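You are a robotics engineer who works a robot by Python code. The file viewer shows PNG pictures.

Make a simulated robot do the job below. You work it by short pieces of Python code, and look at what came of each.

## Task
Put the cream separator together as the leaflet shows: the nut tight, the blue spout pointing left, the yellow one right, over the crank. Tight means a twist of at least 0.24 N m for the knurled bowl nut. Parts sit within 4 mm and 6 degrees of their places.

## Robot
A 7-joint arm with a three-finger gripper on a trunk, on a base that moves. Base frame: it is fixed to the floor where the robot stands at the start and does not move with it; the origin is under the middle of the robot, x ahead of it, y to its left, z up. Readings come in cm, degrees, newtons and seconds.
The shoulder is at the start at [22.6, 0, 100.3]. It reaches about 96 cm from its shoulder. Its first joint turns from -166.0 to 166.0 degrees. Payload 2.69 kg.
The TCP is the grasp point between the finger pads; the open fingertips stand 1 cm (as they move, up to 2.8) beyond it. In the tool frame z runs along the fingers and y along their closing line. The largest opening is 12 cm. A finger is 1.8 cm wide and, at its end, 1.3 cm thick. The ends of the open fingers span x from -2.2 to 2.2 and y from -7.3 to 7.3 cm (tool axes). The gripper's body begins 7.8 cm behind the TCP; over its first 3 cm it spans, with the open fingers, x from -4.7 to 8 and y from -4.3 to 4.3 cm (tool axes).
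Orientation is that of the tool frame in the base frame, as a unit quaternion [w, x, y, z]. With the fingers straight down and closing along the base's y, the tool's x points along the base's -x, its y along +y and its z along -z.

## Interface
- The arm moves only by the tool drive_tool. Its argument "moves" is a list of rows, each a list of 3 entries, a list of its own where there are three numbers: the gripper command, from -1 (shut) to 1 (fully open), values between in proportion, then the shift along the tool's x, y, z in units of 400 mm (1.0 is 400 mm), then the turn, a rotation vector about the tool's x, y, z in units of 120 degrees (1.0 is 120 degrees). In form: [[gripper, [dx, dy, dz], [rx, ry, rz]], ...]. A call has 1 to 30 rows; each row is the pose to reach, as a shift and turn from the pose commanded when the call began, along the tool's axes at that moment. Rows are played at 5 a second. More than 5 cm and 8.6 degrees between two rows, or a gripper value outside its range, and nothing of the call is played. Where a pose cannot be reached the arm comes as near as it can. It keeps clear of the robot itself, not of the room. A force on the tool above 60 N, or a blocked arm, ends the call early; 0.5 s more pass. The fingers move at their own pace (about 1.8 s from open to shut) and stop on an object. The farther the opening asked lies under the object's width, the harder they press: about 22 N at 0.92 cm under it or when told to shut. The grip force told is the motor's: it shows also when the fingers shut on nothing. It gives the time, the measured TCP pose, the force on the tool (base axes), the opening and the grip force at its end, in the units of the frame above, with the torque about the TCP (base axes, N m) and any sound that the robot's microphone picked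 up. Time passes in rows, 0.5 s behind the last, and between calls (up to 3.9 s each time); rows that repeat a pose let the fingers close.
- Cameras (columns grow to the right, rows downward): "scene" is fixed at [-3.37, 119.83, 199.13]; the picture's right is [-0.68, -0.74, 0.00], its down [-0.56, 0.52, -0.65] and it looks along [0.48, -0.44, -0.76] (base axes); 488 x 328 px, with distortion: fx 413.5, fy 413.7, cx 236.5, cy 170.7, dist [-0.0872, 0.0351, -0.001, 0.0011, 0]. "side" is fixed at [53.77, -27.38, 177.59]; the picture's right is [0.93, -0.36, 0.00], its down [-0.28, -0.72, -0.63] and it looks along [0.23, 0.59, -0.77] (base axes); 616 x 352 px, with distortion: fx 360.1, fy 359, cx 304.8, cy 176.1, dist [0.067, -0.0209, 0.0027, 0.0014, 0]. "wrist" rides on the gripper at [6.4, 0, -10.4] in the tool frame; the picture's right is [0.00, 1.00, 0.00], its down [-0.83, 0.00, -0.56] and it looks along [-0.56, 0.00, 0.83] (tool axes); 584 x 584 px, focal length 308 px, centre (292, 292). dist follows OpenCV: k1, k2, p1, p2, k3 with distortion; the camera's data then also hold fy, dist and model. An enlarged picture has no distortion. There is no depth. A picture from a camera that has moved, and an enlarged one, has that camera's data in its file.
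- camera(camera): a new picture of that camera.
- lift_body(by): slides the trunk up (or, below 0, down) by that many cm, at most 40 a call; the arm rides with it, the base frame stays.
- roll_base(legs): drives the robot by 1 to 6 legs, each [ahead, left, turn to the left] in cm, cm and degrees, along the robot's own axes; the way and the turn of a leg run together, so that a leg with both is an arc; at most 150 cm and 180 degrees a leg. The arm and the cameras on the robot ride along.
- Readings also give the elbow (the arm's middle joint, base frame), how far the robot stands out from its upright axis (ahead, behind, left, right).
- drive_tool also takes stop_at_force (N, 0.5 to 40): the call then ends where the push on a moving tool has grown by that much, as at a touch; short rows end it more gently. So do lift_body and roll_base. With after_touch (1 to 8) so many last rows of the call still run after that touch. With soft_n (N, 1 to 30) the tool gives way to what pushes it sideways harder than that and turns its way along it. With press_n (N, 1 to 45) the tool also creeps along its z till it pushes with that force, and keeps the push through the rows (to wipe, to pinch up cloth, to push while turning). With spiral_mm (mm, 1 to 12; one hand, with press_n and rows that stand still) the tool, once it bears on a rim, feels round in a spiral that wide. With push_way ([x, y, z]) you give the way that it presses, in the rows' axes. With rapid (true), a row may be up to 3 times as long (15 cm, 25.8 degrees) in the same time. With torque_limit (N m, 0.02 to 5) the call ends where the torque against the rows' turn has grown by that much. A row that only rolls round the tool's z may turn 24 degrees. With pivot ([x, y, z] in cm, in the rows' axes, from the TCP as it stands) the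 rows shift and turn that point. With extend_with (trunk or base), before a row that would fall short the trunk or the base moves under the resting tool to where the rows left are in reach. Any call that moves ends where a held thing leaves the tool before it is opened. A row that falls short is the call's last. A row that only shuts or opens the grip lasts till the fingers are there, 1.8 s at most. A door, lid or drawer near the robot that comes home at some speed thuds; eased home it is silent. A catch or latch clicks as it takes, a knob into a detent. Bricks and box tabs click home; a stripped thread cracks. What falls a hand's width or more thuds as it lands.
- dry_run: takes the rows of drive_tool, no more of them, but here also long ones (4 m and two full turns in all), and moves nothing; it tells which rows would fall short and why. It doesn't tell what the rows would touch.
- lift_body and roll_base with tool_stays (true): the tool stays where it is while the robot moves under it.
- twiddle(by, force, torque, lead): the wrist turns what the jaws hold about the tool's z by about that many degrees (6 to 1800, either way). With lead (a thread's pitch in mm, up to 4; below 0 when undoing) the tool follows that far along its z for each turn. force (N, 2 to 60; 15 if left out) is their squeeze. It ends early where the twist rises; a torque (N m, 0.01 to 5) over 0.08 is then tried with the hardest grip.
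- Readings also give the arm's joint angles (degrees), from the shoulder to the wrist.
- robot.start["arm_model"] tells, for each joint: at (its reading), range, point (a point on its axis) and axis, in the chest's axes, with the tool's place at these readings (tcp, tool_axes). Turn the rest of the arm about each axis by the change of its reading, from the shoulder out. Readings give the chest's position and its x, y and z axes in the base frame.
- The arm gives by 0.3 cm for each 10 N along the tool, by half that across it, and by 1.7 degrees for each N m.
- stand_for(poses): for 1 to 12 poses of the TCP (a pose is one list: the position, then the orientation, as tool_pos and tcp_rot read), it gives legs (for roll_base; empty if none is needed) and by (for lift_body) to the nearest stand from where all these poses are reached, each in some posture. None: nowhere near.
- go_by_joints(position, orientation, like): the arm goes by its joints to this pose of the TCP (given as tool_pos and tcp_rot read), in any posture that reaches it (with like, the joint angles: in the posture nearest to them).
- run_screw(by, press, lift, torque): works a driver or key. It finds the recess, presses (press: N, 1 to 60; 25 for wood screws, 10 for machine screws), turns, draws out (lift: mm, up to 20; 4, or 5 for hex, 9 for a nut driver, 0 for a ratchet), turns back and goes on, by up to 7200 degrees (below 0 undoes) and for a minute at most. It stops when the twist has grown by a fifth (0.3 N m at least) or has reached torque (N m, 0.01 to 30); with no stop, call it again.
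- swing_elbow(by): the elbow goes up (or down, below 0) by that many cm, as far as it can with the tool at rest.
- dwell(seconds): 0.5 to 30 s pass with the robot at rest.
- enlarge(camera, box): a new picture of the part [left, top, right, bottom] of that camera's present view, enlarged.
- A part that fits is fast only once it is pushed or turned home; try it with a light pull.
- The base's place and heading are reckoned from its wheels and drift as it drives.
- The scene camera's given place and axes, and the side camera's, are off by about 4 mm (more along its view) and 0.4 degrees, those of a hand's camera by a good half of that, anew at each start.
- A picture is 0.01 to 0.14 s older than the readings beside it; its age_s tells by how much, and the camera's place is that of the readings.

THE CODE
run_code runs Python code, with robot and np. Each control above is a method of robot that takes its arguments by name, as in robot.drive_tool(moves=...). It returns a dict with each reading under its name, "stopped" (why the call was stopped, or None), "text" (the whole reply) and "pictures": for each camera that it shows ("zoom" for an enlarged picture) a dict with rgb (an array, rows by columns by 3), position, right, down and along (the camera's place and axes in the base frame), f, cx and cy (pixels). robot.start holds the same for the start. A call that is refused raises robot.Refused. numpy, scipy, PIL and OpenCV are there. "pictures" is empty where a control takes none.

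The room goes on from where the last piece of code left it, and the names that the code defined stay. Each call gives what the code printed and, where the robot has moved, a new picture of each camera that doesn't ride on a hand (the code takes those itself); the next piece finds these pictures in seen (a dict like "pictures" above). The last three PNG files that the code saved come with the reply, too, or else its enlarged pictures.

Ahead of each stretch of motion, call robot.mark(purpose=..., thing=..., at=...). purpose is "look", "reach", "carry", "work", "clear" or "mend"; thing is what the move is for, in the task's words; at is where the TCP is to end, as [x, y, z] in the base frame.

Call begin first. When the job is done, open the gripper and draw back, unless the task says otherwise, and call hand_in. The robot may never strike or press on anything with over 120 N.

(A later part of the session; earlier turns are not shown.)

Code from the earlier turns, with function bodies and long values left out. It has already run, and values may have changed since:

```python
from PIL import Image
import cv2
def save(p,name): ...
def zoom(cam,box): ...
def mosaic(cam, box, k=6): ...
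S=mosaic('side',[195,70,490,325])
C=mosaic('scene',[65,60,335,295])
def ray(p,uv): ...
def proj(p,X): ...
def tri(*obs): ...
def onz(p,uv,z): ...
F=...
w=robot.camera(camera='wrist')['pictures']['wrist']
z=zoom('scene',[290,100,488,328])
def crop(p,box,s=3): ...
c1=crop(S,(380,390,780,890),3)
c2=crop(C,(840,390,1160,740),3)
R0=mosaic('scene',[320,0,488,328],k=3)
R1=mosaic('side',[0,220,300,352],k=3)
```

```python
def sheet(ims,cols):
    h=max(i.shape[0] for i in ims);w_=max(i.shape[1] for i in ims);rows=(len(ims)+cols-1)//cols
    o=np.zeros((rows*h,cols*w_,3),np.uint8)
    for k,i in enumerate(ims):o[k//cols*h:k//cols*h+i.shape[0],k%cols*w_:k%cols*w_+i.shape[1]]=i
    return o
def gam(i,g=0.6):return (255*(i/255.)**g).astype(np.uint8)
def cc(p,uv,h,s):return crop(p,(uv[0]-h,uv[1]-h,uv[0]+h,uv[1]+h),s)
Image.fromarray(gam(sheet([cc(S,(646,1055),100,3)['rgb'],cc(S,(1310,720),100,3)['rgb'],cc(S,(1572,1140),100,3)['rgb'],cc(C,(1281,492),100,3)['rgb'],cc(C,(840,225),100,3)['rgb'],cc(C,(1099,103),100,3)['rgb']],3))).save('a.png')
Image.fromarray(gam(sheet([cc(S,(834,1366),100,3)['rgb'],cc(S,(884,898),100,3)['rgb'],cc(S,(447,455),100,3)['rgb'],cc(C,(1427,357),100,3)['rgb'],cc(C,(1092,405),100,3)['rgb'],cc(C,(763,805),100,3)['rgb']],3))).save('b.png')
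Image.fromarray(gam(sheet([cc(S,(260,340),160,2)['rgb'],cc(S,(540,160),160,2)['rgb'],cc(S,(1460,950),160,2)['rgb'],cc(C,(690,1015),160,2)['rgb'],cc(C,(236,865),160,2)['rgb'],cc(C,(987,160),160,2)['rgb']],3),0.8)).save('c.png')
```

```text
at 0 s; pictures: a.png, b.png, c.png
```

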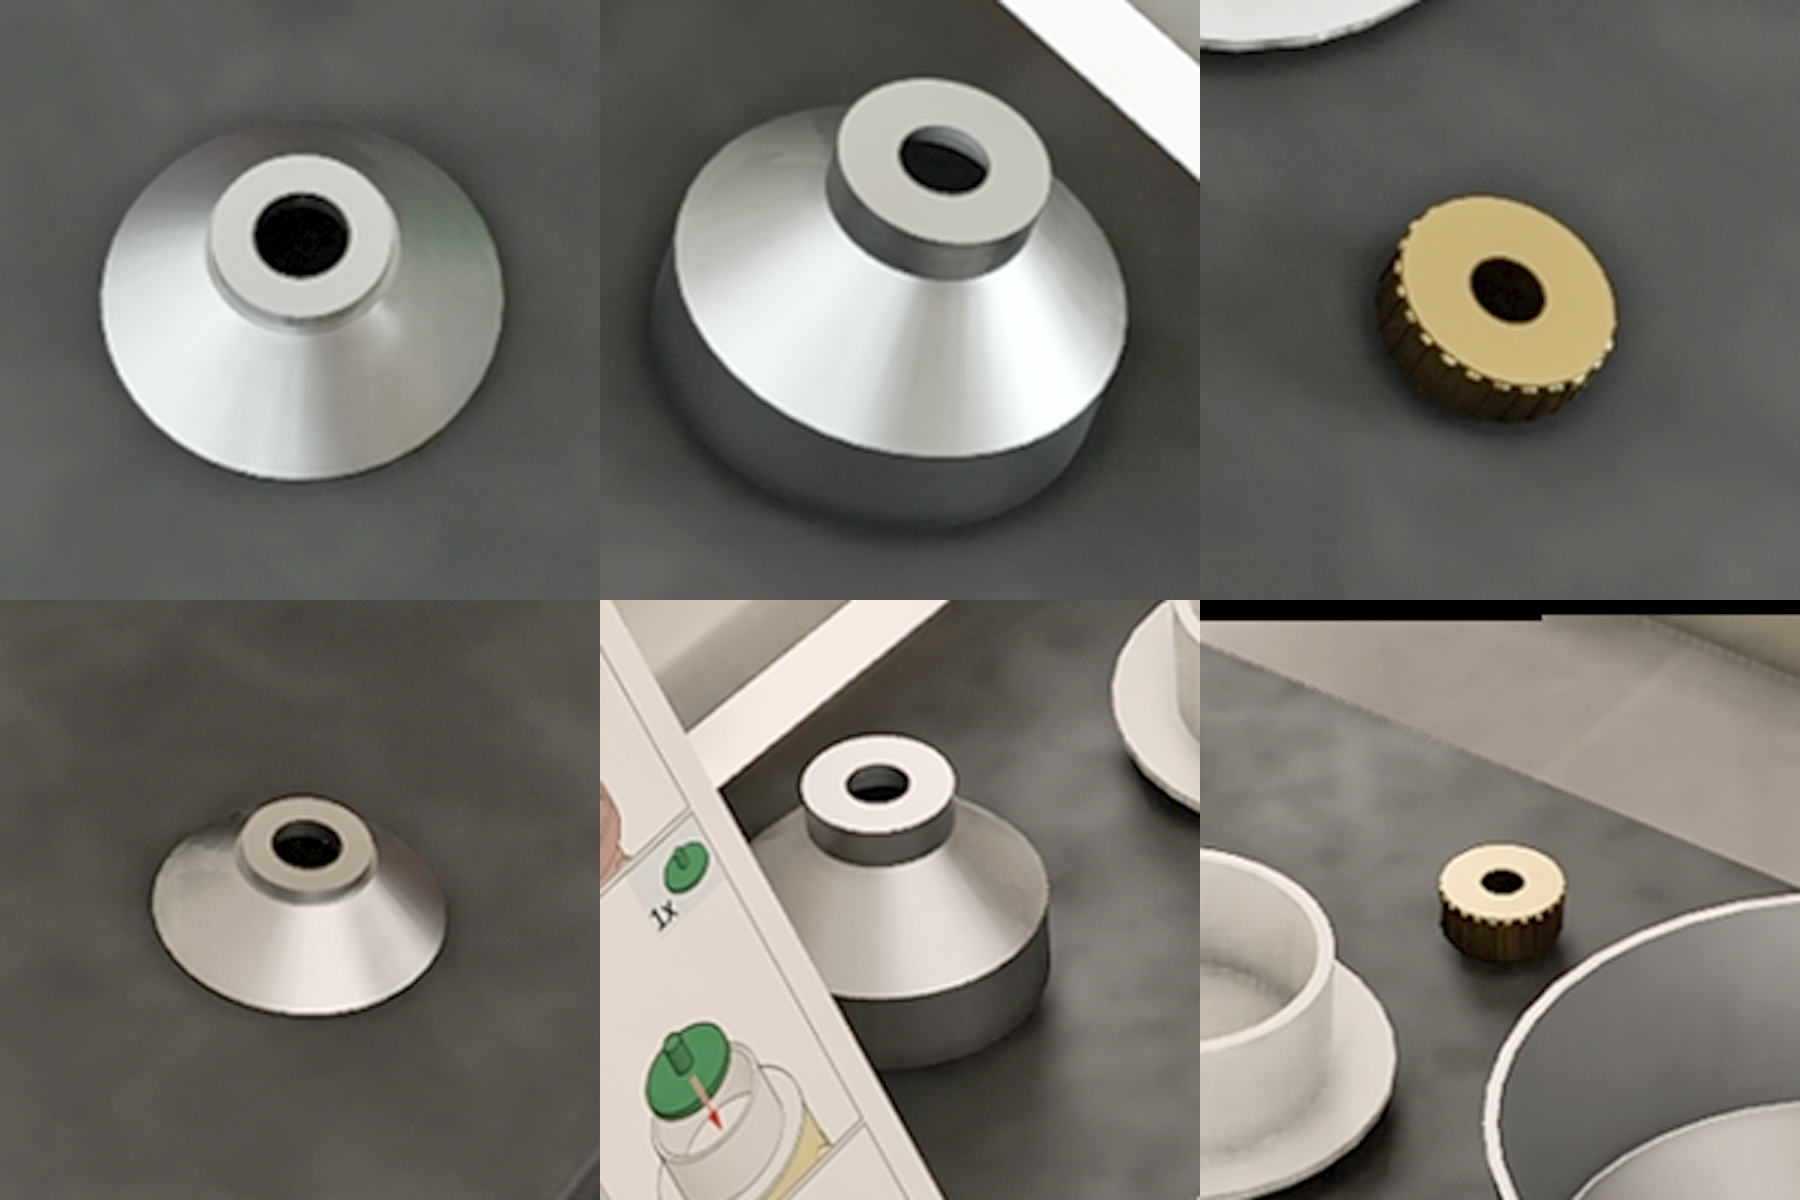

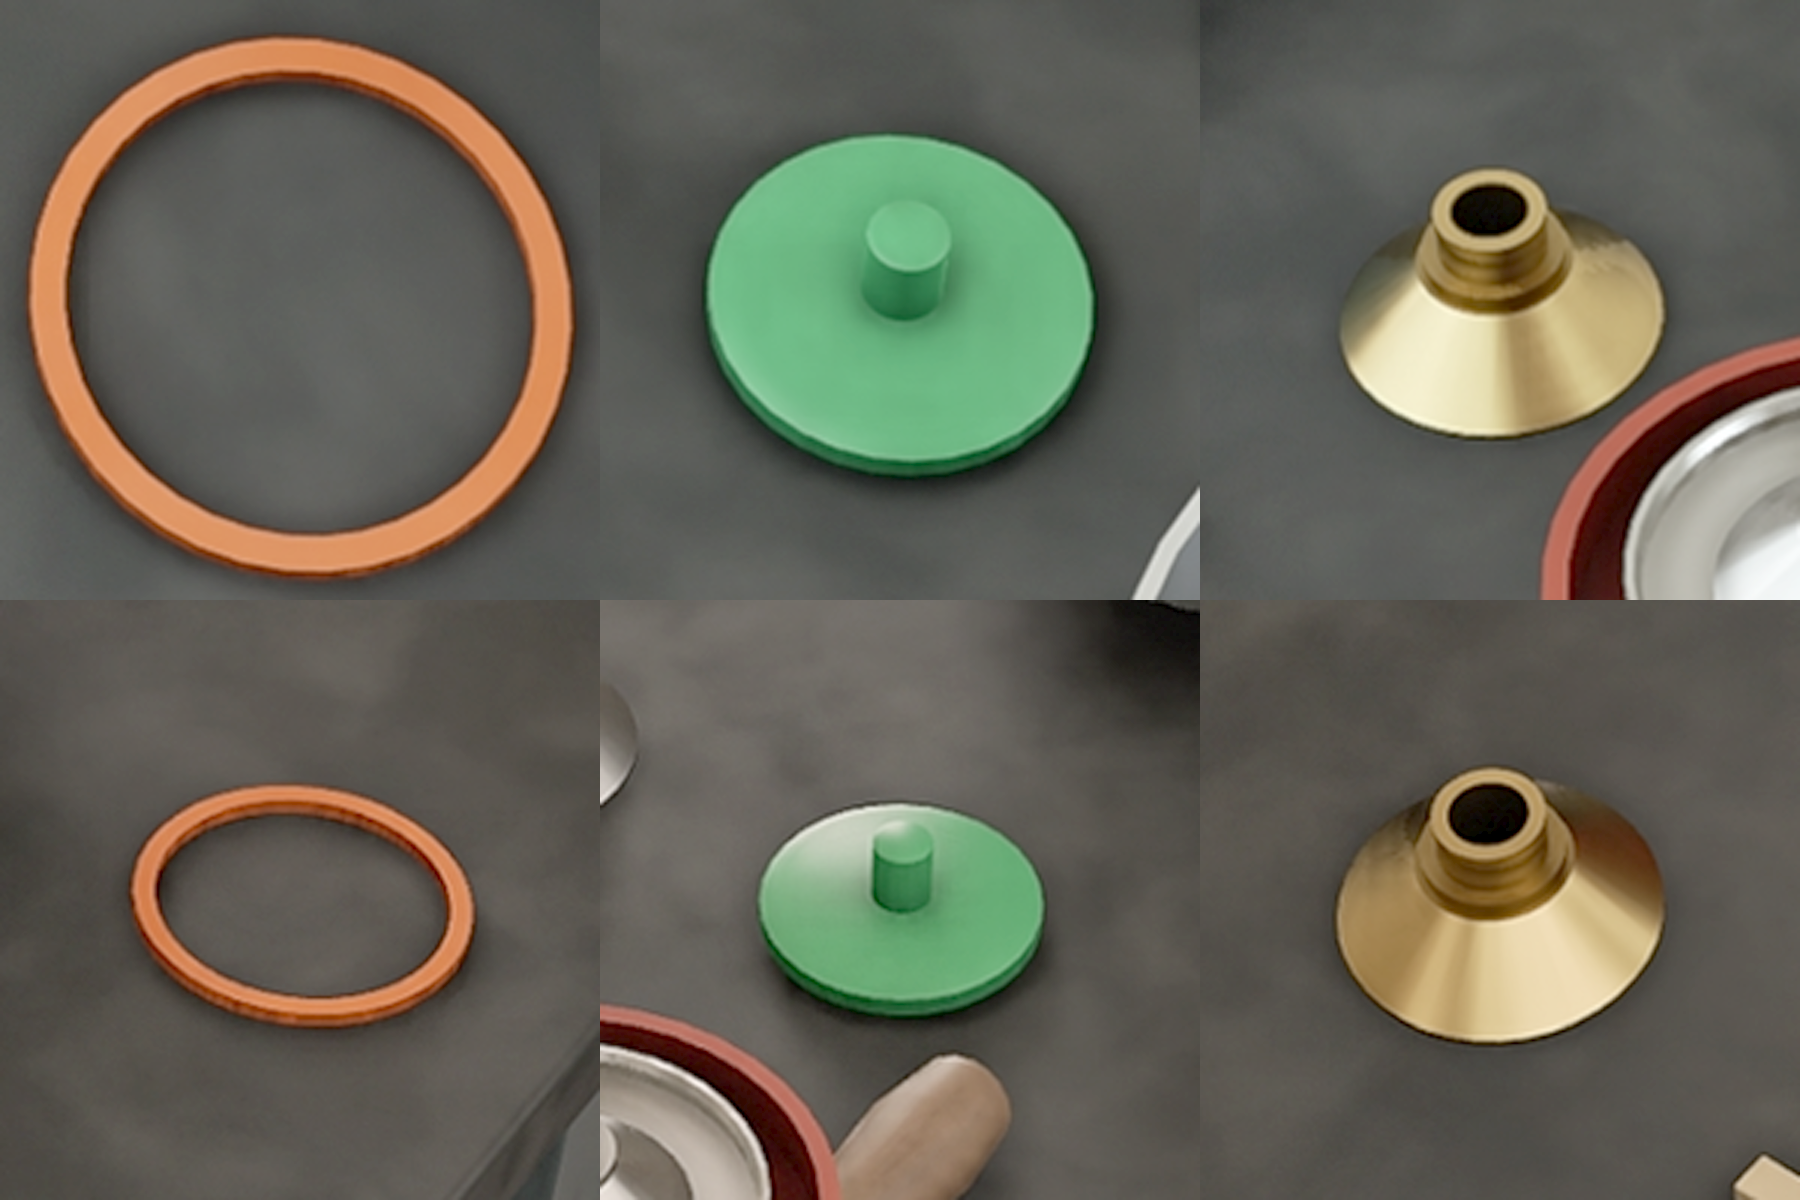

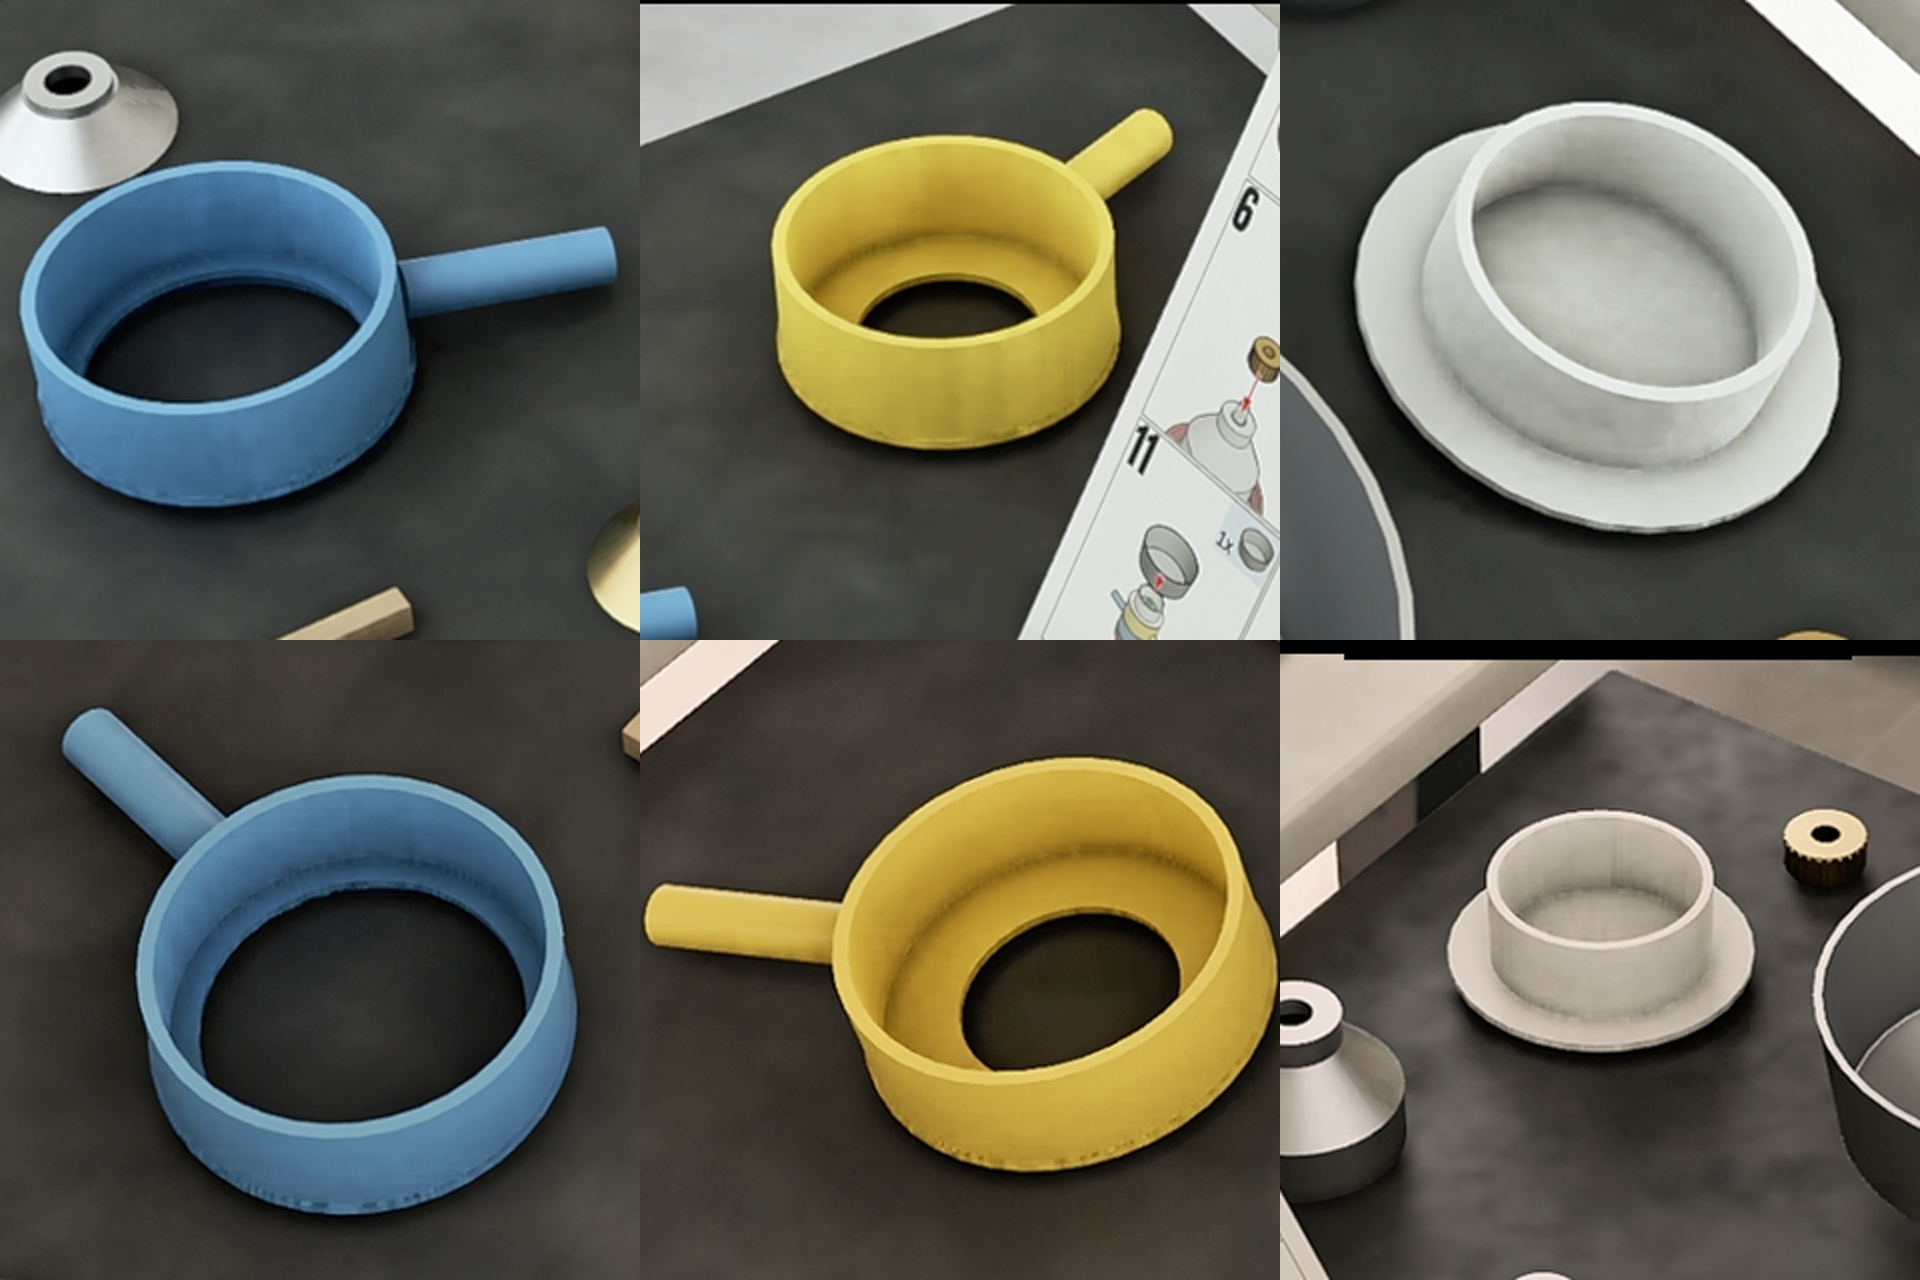

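```python
from scipy.optimize import least_squares
from scipy.spatial.transform import Rotation as Rot
from scipy.ndimage import map_coordinates, gaussian_filter
def adj(p,v):
    q=dict(p);R=Rot.from_rotvec(np.radians(v[3:6])).as_matrix()
    q['position']=np.array(p['position'])+v[:3]
    for k in('right','down','along'):q[k]=R@np.array(p[k])
    return q
keys=[k for k in F if k not in('crank','blue','yellow','cover','tank')]
X0=np.array([tri((S,F[k][0]),(C,F[k][1]))[0] for k in keys])
def res(v):
    s=adj(S,v[:6]);c=adj(C,v[6:12]);X=v[12:].reshape(-1,3)
    r=[v[:3]/0.4,v[3:6]/0.3,v[6:9]/0.4,v[9:12]/0.3]
    r.append((proj(s,X)-np.array([F[k][0] for k in keys])).ravel()/1.0);r.append((proj(c,X)-np.array([F[k][1] for k in keys])).ravel()/1.0)
    zs=X[[keys.index(k) for k in('discA','discB','discC')],2];r.append((zs-zs.mean())/0.03)
    r.append((proj(w,X[keys.index('ring')])-np.array([372.5,319]))/2)
    return np.concatenate(r)
sol=least_squares(res,np.r_[np.zeros(12),X0.ravel()]);vS=sol.x[:6];vC=sol.x[6:12];print(vS,vC,np.abs(sol.fun).max())
S1=adj(S,vS);C1=adj(C,vC)
P={k:tri((S1,a),(C1,b))[0] for k,(a,b) in F.items()}
for k in P:print(k,P[k])
def circ(c,r,a):return np.asarray(c)+r*np.stack([np.cos(a),np.sin(a),0*a],-1)
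def edges(p,c,r,n=4,sign=0,arc=None,N=90,thr=4):
    if arc is None:a=np.linspace(0,2*np.pi,N,endpoint=False)
    else:
        d=np.array(p['position'])-c;a=np.arctan2(d[1],d[0])+np.radians(np.linspace(arc[0],arc[1],N))
    u=proj(p,circ(c,r,a));t=proj(p,circ(c,r,a+1e-3))-u;t/=np.linalg.norm(t,axis=1)[:,None];nn=np.stack([t[:,1],-t[:,0]],1)
    nn*=np.sign(((u-proj(p,c))*nn).sum(1))[:,None]
    s=np.arange(-n-1,n+1.01,0.25);q=u[:,None]+s[None,:,None]*nn[:,None]
    I=np.stack([map_coordinates(p['rgb'][...,k],[q[...,1],q[...,0]],order=1,output=float,mode='nearest') for k in range(3)],-1)
    g=np.gradient(gaussian_filter(I,(0,2.5,0)),axis=1)*4
    m=np.linalg.norm(g,axis=2)/1.7 if sign==0 else sign*g.mean(2)
    m[:,:4]=0;m[:,-4:]=0
    i=m.argmax(1);ok=(m.max(1)>thr)&(i>4)&(i<len(s)-5)
    pts=q[np.arange(len(a)),i];H_,W_=p['rgb'].shape[:2]
    ok&=(pts[:,0]>2)&(pts[:,0]<W_-3)&(pts[:,1]>2)&(pts[:,1]<H_-3)
    return pts[ok]
def onzs(p,U,z):
    d=np.array(p['along'])+np.outer((U[:,0]-p['cx'])/p['f'],p['right'])+np.outer((U[:,1]-p['cy'])/p['f'],p['down'])
    o=np.array(p['position']);return o+d*((z-o[2])/d[:,2])[:,None]
def cres(p,U,c,r):return np.linalg.norm(onzs(p,U,c[2])[:,:2]-c[:2],axis=1)-r
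def fit(ps,c,r,free='xyzr',ns=(4,2.5,2),sign=0,arc=None,thr=4):
    v=np.r_[c,r].astype(float);idx=['xyzr'.index(k) for k in free]
    for n in ns:
        E=[edges(p,v[:3],v[3],n,sign,arc,thr=thr) for p in ps]
        def f(u):
            vv=v.copy();vv[idx]=u;return np.concatenate([cres(p,U,vv[:3],vv[3]) for p,U in zip(ps,E)])
        s=least_squares(f,v[idx],loss='cauchy',f_scale=0.03);v[idx]=s.x
    return v,float(np.median(np.abs(s.fun))),E
def draw(p,cs,col=(255,0,255)):
    im=p['rgb'].copy()
    for v in cs:
        u=proj(p,circ(np.array(v[:3]),v[3],np.linspace(0,2*np.pi,100)));cv2.polylines(im,[np.round(u*16).astype(np.int32)],False,col,1,cv2.LINE_AA,4)
    return im
CF={}
def cf(name,c,r,**k):
    v,e,E=fit([S1,C1],c,r,**k);CF[name]=(v,E);print(name,v,round(e,3),[len(x) for x in E]);return v
for k in('discA','discB','discC'):
    v=cf(k+'_hole',P[k],0.8,sign=1);cf(k+'_top',v[:3],1.5,sign=-1);cf(k+'_rim',v[:3]-[0,0,2.4],3.35,sign=-1,ns=(7,4,2),arc=(-110,110),free='zr')
v=cf('brass_hole',P['brass'],0.8,sign=1);cf('brass_top',v[:3],1.2,sign=-1);cf('brass_rim',v[:3]-[0,0,3.6],3.35,sign=-1,ns=(7,4,2),arc=(-110,110),free='zr')
v=cf('hood_hole',P['hood'],0.8,sign=1);cf('hood_top',v[:3],1.9,sign=-1);cf('hood_sh',v[:3]-[0,0,3.6],4.1,sign=-1,ns=(7,4,2),arc=(-80,80),free='zr')
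v=cf('nut_hole',P['nut'],0.6,sign=1);cf('nut_top',v[:3],1.7,sign=-1)
v=cf('ring_out',P['ring'],4.15,sign=-1);cf('ring_in',v[:3],3.6,sign=1)
v=cf('float_top',P['float']-[0,0,2],3.4,sign=-1,ns=(7,4,2))
v=cf('blue_out',P['blue'],5.75,sign=-1,ns=(6,3,2));cf('blue_in',v[:3],v[3]-0.4,sign=1)
v=cf('yel_out',P['yellow'],5.75,sign=-1,ns=(6,3,2));cf('yel_in',v[:3],v[3]-0.4,sign=1)
v=cf('cov_out',P['cover'],4.5,sign=-1,ns=(6,3,2));cf('cov_in',v[:3],v[3]-0.4,sign=1);cf('cov_fl',v[:3]-[0,0,3.5],6.1,sign=-1,ns=(8,4,2))
v=cf('tank_out',P['tank'],9.4,sign=-1,ns=(8,3,2));cf('tank_in',v[:3],v[3]-0.3,sign=1)
sp=P['spindle']
v=cf('bowl_out',sp-[0,0,7.3],4.45,sign=-1,ns=(8,4,2));v=cf('red_in',sp-[0,0,7.8],5.5,sign=1,ns=(8,4,2));cf('red_out',v[:3],6.0,sign=-1)
```

```text
[-0.08  0.2  -0.11  0.18  0.23  0.1 ] [ 0.02  0.01  0.13 -0.08 -0.26  0.  ] 0.8504399099729597
discA [61.66 97.96 78.41]
brass [75.69 69.31 79.57]
spindle [77.53 48.98 95.98]
discB [99.62 31.1  78.41]
discC [72.43 24.28 78.41]
hood [115.57  29.85  82.06]
nut [114.03   2.41  77.51]
float [87.97 28.25 78.71]
ring [74.81  5.54 76.26]
leafR [98.99 38.33 76.21]
leafL [87.59 78.82 76.39]
leafTR [113.26  42.33 102.46]
bolt1 [71.96 52.55 77.56]
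bolt2 [73.91 43.4  77.5 ]
blue [63.6  82.96 80.51]
yellow [90.57 95.01 81.19]
cover [115.27  13.92  80.38]
tank [93.03  9.71 84.65]
crank [81.08 32.9  78.13]
discA_hole [61.65 97.98 78.38  0.83] 0.025 [90, 90]
discA_top [61.65 97.97 78.38  1.57] 0.023 [88, 90]
discA_rim [61.65 97.98 76.19  3.48] 0.026 [90, 90]
discB_hole [99.63 31.15 78.3   0.84] 0.008 [90, 90]
discB_top [99.63 31.15 78.3   1.56] 0.008 [90, 86]
discB_rim [99.63 31.15 76.14  3.5 ] 0.01 [90, 74]
discC_hole [72.43 24.32 78.34  0.84] 0.007 [90, 90]
discC_top [72.43 24.32 78.34  1.56] 0.009 [88, 90]
discC_rim [72.43 24.32 76.18  3.5 ] 0.008 [90, 88]
brass_hole [75.71 69.36 79.47  0.84] 0.022 [90, 90]
brass_top [75.71 69.36 79.47  1.21] 0.022 [90, 88]
brass_rim [75.71 69.36 76.19  3.5 ] 0.021 [86, 79]
hood_hole [115.59  29.92  81.99   0.84] 0.009 [90, 90]
hood_top [115.59  29.91  82.     1.97] 0.009 [90, 90]
hood_sh [115.59  29.92  78.4    4.28] 0.009 [90, 62]
nut_hole [114.01   2.39  77.54   0.61] 0.021 [90, 90]
nut_top [114.02   2.38  77.52   1.72] 0.022 [88, 90]
ring_out [74.79  5.55 76.39  4.26] 0.009 [90, 90]
ring_in [74.79  5.56 76.39  3.72] 0.008 [90, 90]
float_top [87.92 28.3  76.8   3.5 ] 0.008 [90, 90]
blue_out [63.57 82.97 80.78  6.15] 0.023 [90, 90]
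blue_in [63.56 82.97 80.79  5.67] 0.022 [90, 90]
yel_out [90.56 95.02 81.17  6.16] 0.033 [88, 89]
yel_in [90.65 95.04 81.17  5.69] 0.027 [89, 90]
cov_out [115.26  14.01  80.47   4.6 ] 0.009 [87, 89]
cov_in [115.26  14.01  80.46   4.18] 0.007 [90, 90]
cov_fl [115.26  14.01  76.96   6.3 ] 0.017 [65, 42]
tank_out [92.95 10.01 85.2   9.78] 0.012 [90, 90]
tank_in [92.94 10.01 85.19  9.45] 0.011 [90, 90]
bowl_out [77.51 48.96 88.75  4.61] 0.007 [85, 85]
red_in [77.51 48.96 88.44  5.67] 0.009 [86, 86]
red_out [77.51 48.97 88.45  6.14] 0.007 [87, 83]
at 0 s; pictures: none, as the robot has not moved
```

```python
for uv in[(155,893),(250,790),(370,885)]:print(onz(adj(R0,vC),uv,1.5))
am=robot.start['arm_model'];q0=np.array(am['at']);AX=np.array(am['axis']);AX/=np.linalg.norm(AX,axis=1)[:,None];PT=np.array(am['point']);RG=np.array(am['range'])
def fk(q):
    R=np.eye(3);t=np.zeros(3);pts=[];axs=[]
    for i in range(7):
        pts.append(R@PT[i]+t);axs.append(R@AX[i])
        Ri=Rot.from_rotvec(AX[i]*np.radians(q[i]-q0[i])).as_matrix()
        t=t+R@(PT[i]-Ri@PT[i]);R=R@Ri
    return R@np.array(am['tcp'])+t,R@np.array(am['tool_axes']).T,np.array(pts),np.array(axs)
print(fk(np.zeros(7)))
def Rdown(yaw):return Rot.from_euler('z',yaw,degrees=True)*Rot.from_quat([0,1,0,0])
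def wq(R):q=R.as_quat();return [float(q[3]),float(q[0]),float(q[1]),float(q[2])]
poses=[list(map(float,P[k]+[0,0,2]))+wq(Rdown(12)) for k in('ring','discA','discB','hood','nut','cover','spindle')]+[[86,91,81]+wq(Rdown(12)),[77.5,39.5,113]+wq(Rdown(12))]
r=robot.stand_for(poses=poses);print(r)
r=robot.dry_run(moves=[[1,[-0.4,0.3,0.3],[0,0,0]]]);print(r)
z=zoom('wrist',[420,200,584,420]);save(z,'a.png');z=zoom('wrist',[0,230,170,420]);save(z,'b.png')
z=zoom('scene',[345,45,425,105]);save(z,'c.png')
```

```text
[10.63 15.25  1.5 ]
[ 10.21 -13.75   1.5 ]
[-13.78 -13.28   1.5 ]
(array([ 10.  ,   0.  , -95.55]), array([[-1.,  0., -0.],
       [ 0.,  1.,  0.],
       [ 0.,  0., -1.]]), array([[ 10.  ,   0.  ,  10.  ],
       [ 10.  ,   0.  ,   0.  ],
       [ 10.  ,  -0.  , -10.8 ],
       [ 13.53,   0.  , -36.  ],
       [ 10.  ,   0.  , -47.52],
       [ 10.  ,   0.01, -72.01],
       [ 10.  ,   0.01, -79.01]]), array([[ 0.,  0., -1.],
       [-0., -1.,  0.],
       [-0., -0., -1.],
       [-0., -1.,  0.],
       [-0.,  0., -1.],
       [-0., -1., -0.],
       [-0.,  0., -1.]]))
{'stopped': None, 'text': 'legs: [[37.5, 37.5, 0.0]]\nby: 0.0', 'legs': [[37.5, 37.5, 0.0]], 'by': 0.0, 'pictures': {}}
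{'stopped': None, 'text': 'every row is in reach', 'every row is in reach': '', 'pictures': {}}
at 0 s; pictures: scene, side, a.png, b.png, c.png
```

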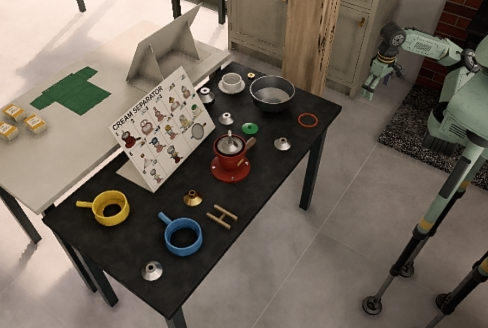

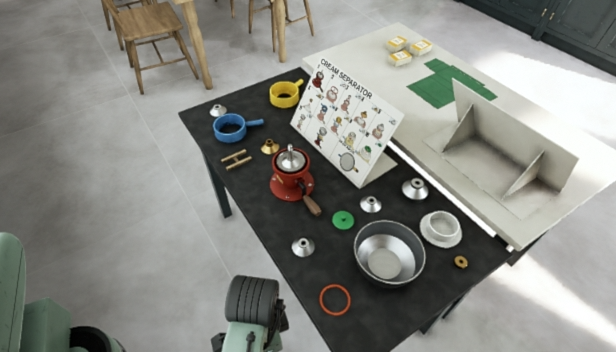

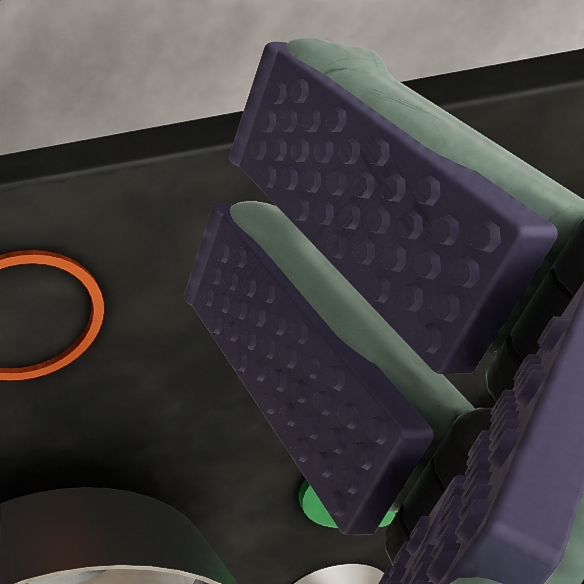

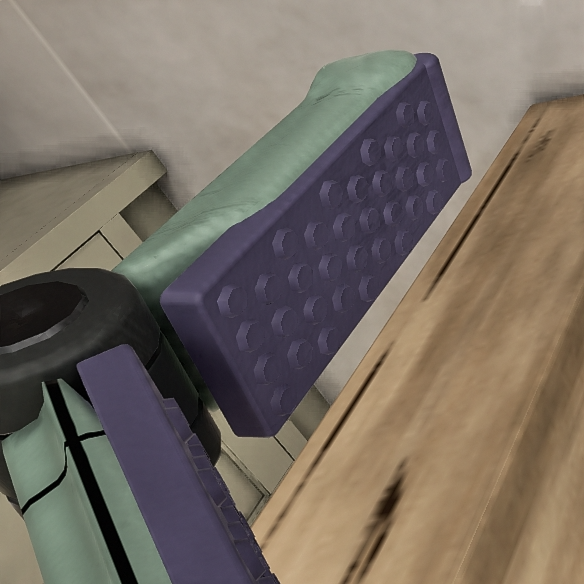

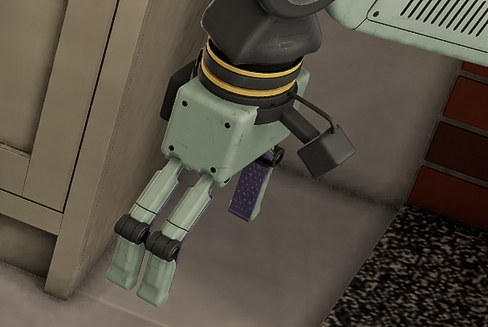

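```python
TH=12.2;U_=np.array([np.cos(np.radians(TH)),np.sin(np.radians(TH)),0]);V_=np.array([-U_[1],U_[0],0]);SP=np.array([77.51,48.96,0])
def Rz(a):return Rot.from_euler('z',a,degrees=True).as_matrix()
def Ry(a):return Rot.from_euler('y',a,degrees=True).as_matrix()
def wrap(a):return (a+180)%360-180
def iks(p,R,sh,head,sw):
    # analytic, swivel sw: 0 = elbow up, +90 = to the right
    Wv=Rz(-head)@(np.asarray(p)-R[:,2]*23.54-sh);Rl=Rz(-head)@R
    d=np.linalg.norm(Wv);L=np.hypot(36,3.53);b=np.degrees(np.arctan2(3.53,36))
    if d>2*L:return None
    al=np.degrees(np.arccos(d/2/L));q4=2*al+2*b
    n=Wv/d;up=np.array([0,0,1.])-n*n[2];up/=np.linalg.norm(up);rt=np.cross(n,up)
    e=np.cos(np.radians(sw))*up+np.sin(np.radians(sw))*rt
    h=np.radians(q4/2);a3=np.cos(h)*n+np.sin(h)*e;x3=np.sin(h)*n-np.cos(h)*e
    R3=np.stack([x3,np.cross(-a3,x3),-a3],1)
    q2=np.degrees(np.arccos(-a3[2]));q1=-np.degrees(np.arctan2(a3[1],a3[0]))
    M=(Rz(-q1)@Ry(-q2)).T@R3;q3=-np.degrees(np.arctan2(M[1,0],M[0,0]))
    R4=R3@Ry(-q4);M=R4.T@Rl@np.diag([-1,1,-1.]);a=-M[:,2]
    q6=-np.degrees(np.arccos(-a[2]));q5=-np.degrees(np.arctan2(-a[1],-a[0]))
    M2=(Rz(-q5)@Ry(-q6)).T@M;q7=-np.degrees(np.arctan2(M2[1,0],M2[0,0]))
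    q=np.array([q1,q2,q3,q4,q5,q6,q7]);el=sh+Rz(head)@(36*a3+3.53*x3)
    return q,el
for sw in(75,80,85,90,95):print(sw,iks([53.72,-5.69,100.08],Rdown(0).as_matrix(),np.array([22.62,0,100.45]),0,sw))
def rng(p,R,sh,head):
    ok=[]
    for sw in range(-180,180,3):
        s=iks(p,R,sh,head,sw)
        if s is None:return 'far'
        q=s[0]
        if np.all(q[:6]>RG[:6,0])&np.all(q[:6]<RG[:6,1]) and sw>=0:ok.append((sw,q,s[1]))
    if not ok:return 'none'
    m=min(ok,key=lambda o:abs(o[0]-70))
    return f'sw {ok[0][0]}..{ok[-1][0]} at {m[0]} q={np.round(m[1])} el={np.round(m[2])}'
KP={'ring':(74.8,5.5,78),'discA':(61.7,98,80.7),'discB':(99.6,31.1,80.7),'discC':(72.4,24.3,80.7),'brass':(75.7,69.4,81),'hood':(115.6,29.9,83.5),'nut':(114,2.4,79),'nutup':(114,2.4,92),'cover':(115.3,14,81),'yel':(87,90,81),'yelup':(87,90,100),'blue':(63,77,81),'seplo':(77.5,49,90.5),'sephi':(77.5,49,106),'tank':(78.6,44,112)}
for (u,v,hd) in[(-25,-9,12),(-22,-8,12)]:
    sh=SP+u*U_+v*V_+[0,0,103.5];print(u,v,sh)
    for k,p in KP.items():print('  ',k,rng(p,Rdown(12).as_matrix(),sh,hd))
```

```text
75 (array([ 85.21, 117.12, -61.09, 125.59, 128.56, -94.85,  49.19]), array([ 28.31, -30.9 , 118.38]))
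80 (array([ 82.79, 113.25, -59.83, 125.59, 126.59, -98.38,  51.92]), array([ 29.71, -31.74, 116.29]))
85 (array([  80.34,  109.44,  -58.44,  125.59,  124.77, -101.99,   54.55]), array([ 31.18, -32.36, 114.17]))
90 (array([  77.85,  105.68,  -56.9 ,  125.59,  123.1 , -105.68,   57.11]), array([ 32.7 , -32.75, 112.04]))
95 (array([  75.29,  101.99,  -55.23,  125.59,  121.56, -109.44,   59.6 ]), array([ 34.26, -32.92, 109.9 ]))
-25 -9 [ 54.98  34.88 103.5 ]
   ring sw 51..117 at 69 q=[ 132.  108. -102.  132.   96.  -70.   -2.] el=[ 41.   3. 114.]
   discA sw 30..135 at 69 q=[ -39.  102. -107.   69.  108.  -79.  104.] el=[ 74.  65. 110.]
   discB sw 51..117 at 69 q=[  73.  108. -101.  115.  103.  -73.   38.] el=[ 75.   7. 114.]
   discC none
   brass sw 54..117 at 69 q=[ 14. 109. -99. 124. 102. -72. 107.] el=[ 89.  37. 115.]
   hood sw 36..126 at 69 q=[  54.  105. -105.   76.  109.  -80.   19.] el=[ 83.  14. 112.]
   nut sw 33..162 at 69 q=[  66.   99. -109.   54.  109.  -80.  -15.] el=[ 79.   8. 108.]
   nutup sw 30..129 at 69 q=[  65.  108. -105.   49.  113.  -91.  -18.] el=[ 79.   9. 114.]
   cover sw 30..135 at 69 q=[  63.  102. -107.   67.  108.  -79.    1.] el=[ 80.   9. 110.]
   yel sw 30..135 at 69 q=[ -16.  102. -107.   68.  108.  -79.   80.] el=[ 85.  54. 110.]
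   yelup sw 51..108 at 69 q=[ -19.  115. -100.   56.  116.  -96.   74.] el=[ 81.  55. 118.]
   blue sw 51..117 at 69 q=[  -9.  109. -100.  118.  102.  -73.  124.] el=[ 86.  51. 114.]
   seplo sw 60..108 at 69 q=[ 60. 115. -74. 145. 118. -78.  85.] el=[ 79.  13. 120.]
   sephi sw 69..99 at 69 q=[ 65. 122. -52. 129. 138. -94.  78.] el=[ 75.  13. 124.]
   tank sw 72..93 at 72 q=[  75.  123.  -45.  122.  143. -102.   68.] el=[ 70.  10. 125.]
-22 -8 [ 57.7   36.49 103.5 ]
   ring sw 51..117 at 69 q=[ 137.  108. -102.  133.   96.  -70.   -7.] el=[ 41.   6. 114.]
   discA sw 30..132 at 69 q=[ -39.  103. -107.   74.  107.  -78.  109.] el=[ 77.  66. 111.]
   discB sw 51..117 at 69 q=[  78.  109. -100.  120.  102.  -72.   39.] el=[ 75.   7. 114.]
   discC none
   brass sw 54..117 at 69 q=[ 14. 110. -98. 129. 101. -72. 112.] el=[ 92.  39. 115.]
   hood sw 42..123 at 69 q=[  59.  106. -104.   84.  108.  -79.   21.] el=[ 84.  13. 113.]
   nut sw 30..150 at 69 q=[  72.  100. -109.   60.  108.  -79.  -15.] el=[ 79.   7. 108.]
   nutup sw 30..123 at 69 q=[  71.  109. -104.   56.  113.  -90.  -17.] el=[ 78.   9. 114.]
   cover sw 30..132 at 69 q=[  68.  103. -107.   74.  108.  -78.    2.] el=[ 80.   9. 111.]
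   yel sw 30..129 at 69 q=[ -13.  104. -106.   76.  107.  -78.   85.] el=[ 88.  54. 111.]
   yelup sw 57..108 at 69 q=[-15. 117. -97.  66. 117. -94.  80.] el=[ 85.  54. 119.]
   blue sw 54..117 at 69 q=[-11. 109. -99. 122. 102. -72. 130.] el=[ 88.  53. 115.]
   seplo none
   sephi sw 66..102 at 69 q=[ 68. 121. -47. 133. 141. -94.  80.] el=[ 76.  13. 124.]
   tank sw 69..93 at 69 q=[  82.  124.  -40.  126.  147. -101.   66.] el=[ 69.  10. 126.]
at 0 s; pictures: none, as the robot has not moved
```

```python
ST=dict(robot.start)
def rq(q):return Rot.from_quat([q[1],q[2],q[3],q[0]])
def meas():return np.array(ST['tool_pos'],float),rq(ST['tcp_rot'])
CMD=list(meas())
def yaw_of(R):y=R.as_matrix()[:,1];return float(np.degrees(np.arctan2(-y[0],y[1])))
def rep(r):
    ST.update({k:v for k,v in r.items() if k!='pictures'})
    p,R=meas();print('t',r.get('time'),'pos',p,'cmd',CMD[0],'yaw %.1f'%yaw_of(R),'zax',np.round(R.as_matrix()[:2,2]*57.3,2),'F',r.get('wrist_force'),'T',r.get('ft_torque'),'open',r.get('opening'),r.get('finger_force'),'q',r.get('joint angles'),'el',r.get('elbow'),'STOP',r['stopped'])
    for k in r:
        if k not in robot.start:print('   ',k,':',r[k])
def curve(pts,rad=6):
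    pts=[np.array(p,float) for p in pts];out=[pts[0]]
    for i in range(1,len(pts)-1):
        a,b,c=pts[i-1:i+2];la=np.linalg.norm(a-b);lc=np.linalg.norm(c-b);rr=rad[i-1] if hasattr(rad,'__len__') else rad
        ra=min(rr,la*(0.9 if i==1 else 0.5));rc=min(rr,lc*(0.9 if i==len(pts)-2 else 0.5))
        p0=b+(a-b)/la*ra;p2=b+(c-b)/lc*rc
        out+=[(1-t)**2*p0+2*t*(1-t)*b+t*t*p2 for t in np.linspace(0,1,15)]
    out.append(pts[-1]);out=np.array(out);s=np.r_[0,np.cumsum(np.linalg.norm(np.diff(out,axis=0),axis=1))]
    return (lambda u:np.array([np.interp(u*s[-1],s,out[:,k]) for k in range(3)])),s[-1]
GR=[12.0]
def sm(u,a,b):
    t=np.clip((u-a)/(b-a),0,1);return t
def plan(pts,R1=None,op=None,dyaw=None,v=4.2,wv=7.8,rad=6,rspan=(0,1),gspan=(0,0.8),start=None,nmin=2):
    p0,R0_=start or CMD
    if R1 is None:R1=R0_
    f,L=curve([p0]+list(pts),rad)
    if dyaw is None:dyaw=wrap(yaw_of(R1)-yaw_of(R0_))
    rest=((Rot.from_euler('z',dyaw,degrees=True)*R0_).inv()*R1).as_rotvec()
    def Rf(u):
        t=sm(u,*rspan);return Rot.from_euler('z',dyaw*t,degrees=True)*R0_*Rot.from_rotvec(rest*t)
    us=np.linspace(0,1,201);ang=np.array([np.degrees((Rf(us[i]).inv()*Rf(us[i+1])).magnitude()) for i in range(200)])
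    cost=np.r_[0,np.cumsum(np.maximum(L/200/v,ang/wv)+1e-9)];T=cost[-1]
    ta=min(2.5,max(1,np.sqrt(2.5*T)));n=max(nmin,int(np.ceil(max(T+ta,2*ta))));vm=T/(n-ta)
    def prof(t):return 0.5*vm/ta*t*t if t<ta else (T-0.5*vm/ta*(n-t)**2 if t>n-ta else vm*(t-ta/2))
    o0=GR[0];o1=o0 if op is None else op;out=[]
    for k in range(1,n+1):
        u=np.interp(prof(k),cost,us);out.append((o0+(o1-o0)*sm(u,*gspan),f(u),Rf(u)))
    return out
def rows(pl,start=None):
    p0,R0_=start or CMD
    return [[float(np.clip(o/6-1,-1,1)),[float(x) for x in R0_.inv().apply(p-p0)/40],[float(x) for x in np.degrees((R0_.inv()*R).as_rotvec())/120]] for o,p,R in pl]
def run(pl,check=True,**kw):
    for i in range(0,len(pl),30):
        ch=pl[i:i+30];m=rows(ch)
        if check:
            d=robot.dry_run(moves=m)
            if 'every row is in reach' not in d['text']:print('DRY',d['text']);raise RuntimeError('not in reach')
        r=robot.drive_tool(moves=m,**kw);GR[0]=ch[-1][0]
        if r['stopped']:CMD[0]=np.array(r['tool_pos'],float);CMD[1]=rq(r['tcp_rot']);rep(r);return r
        CMD[0]=np.array(ch[-1][1]);CMD[1]=ch[-1][2];rep(r)
    return r
def mark(p,t,at):robot.mark(purpose=p,thing=t,at=[float(x) for x in at])
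WP=[]
def wshot(tag,box=(0,0,584,480),k=3):
    m=mosaic('wrist',list(box),k=k);m['tcp']=meas()[0];m['R']=meas()[1];m['cmd']=(CMD[0].copy(),CMD[1]);m['tag']=tag;m['open']=ST['opening'];m['q']=ST['joint angles'];m['chest']=ST['chest position'];WP.append(m)
    print(tag,'cam in tool',m['R'].inv().apply(m['position']-m['tcp']),np.round(m['R'].inv().apply(m['along']),4).tolist(),np.round(m['R'].inv().apply(m['right']),4).tolist());return m
W0=wshot('start')
pl=plan([[74.8,5.5,93],[74.8,5.5,84]],Rdown(0),op=10.4,rad=8)
print(len(pl))
mark('reach','rubber ring',[74.8,5.5,78.3]);r=run(pl);print(r['text'])
W1=wshot('ring_hover');save(W0,'a.png');save(W1,'b.png')
```

```text
start cam in tool [  6.36  -0.18 -10.35] [-0.5576, 0.0026, 0.8302] [0.0033, 1.0, -0.0008]
11
t 2.6 pos [74.72  5.58 83.96] cmd [74.8  5.5 84. ] yaw -0.1 zax [-0.11  0.11] F [0.4, 0.0, -0.3] T [0.01, -0.03, -0.02] open 10.44 0.1 q [43.1, 98.2, -86.8, 97.1, 98.5, -92.0, 54.5] el [51.1, -21.86, 105.98] STOP None
    joints allow a turn about the tool's z of : [120.0, -220.0]
time: 2.6
tool_pos: [74.72, 5.58, 83.96]
tcp_rot: [-0.001, 0.001, 1.0, 0.001]
wrist_force: [0.4, 0.0, -0.3]
ft_torque: [0.01, -0.03, -0.02]
opening: 10.44
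finger_force: 0.1
joint angles: [43.1, 98.2, -86.8, 97.1, 98.5, -92.0, 54.5]
elbow: [51.1, -21.86, 105.98]
joints allow a turn about the tool's z of: [120.0, -220.0]
trunk travel left (down, up): [-58.0, 3.3]
robot x, y, heading: [-0.14, 0.08, 0.1]
stands out: [79.8, 30.6, 30.6, 30.6]
chest position: [12.63, -0.01, 100.47]
chest axes: [[1.0, 0.0, -0.0001], [0.0, 1.0, 0.0], [0.0001, 0.0, 1.0]]
ring_hover cam in tool [  6.23  -0.17 -10.47] [-0.5584, 0.0011, 0.8296] [0.0033, 1.0, 0.0009]
at 3 s; pictures: scene, side, a.png, b.png
```

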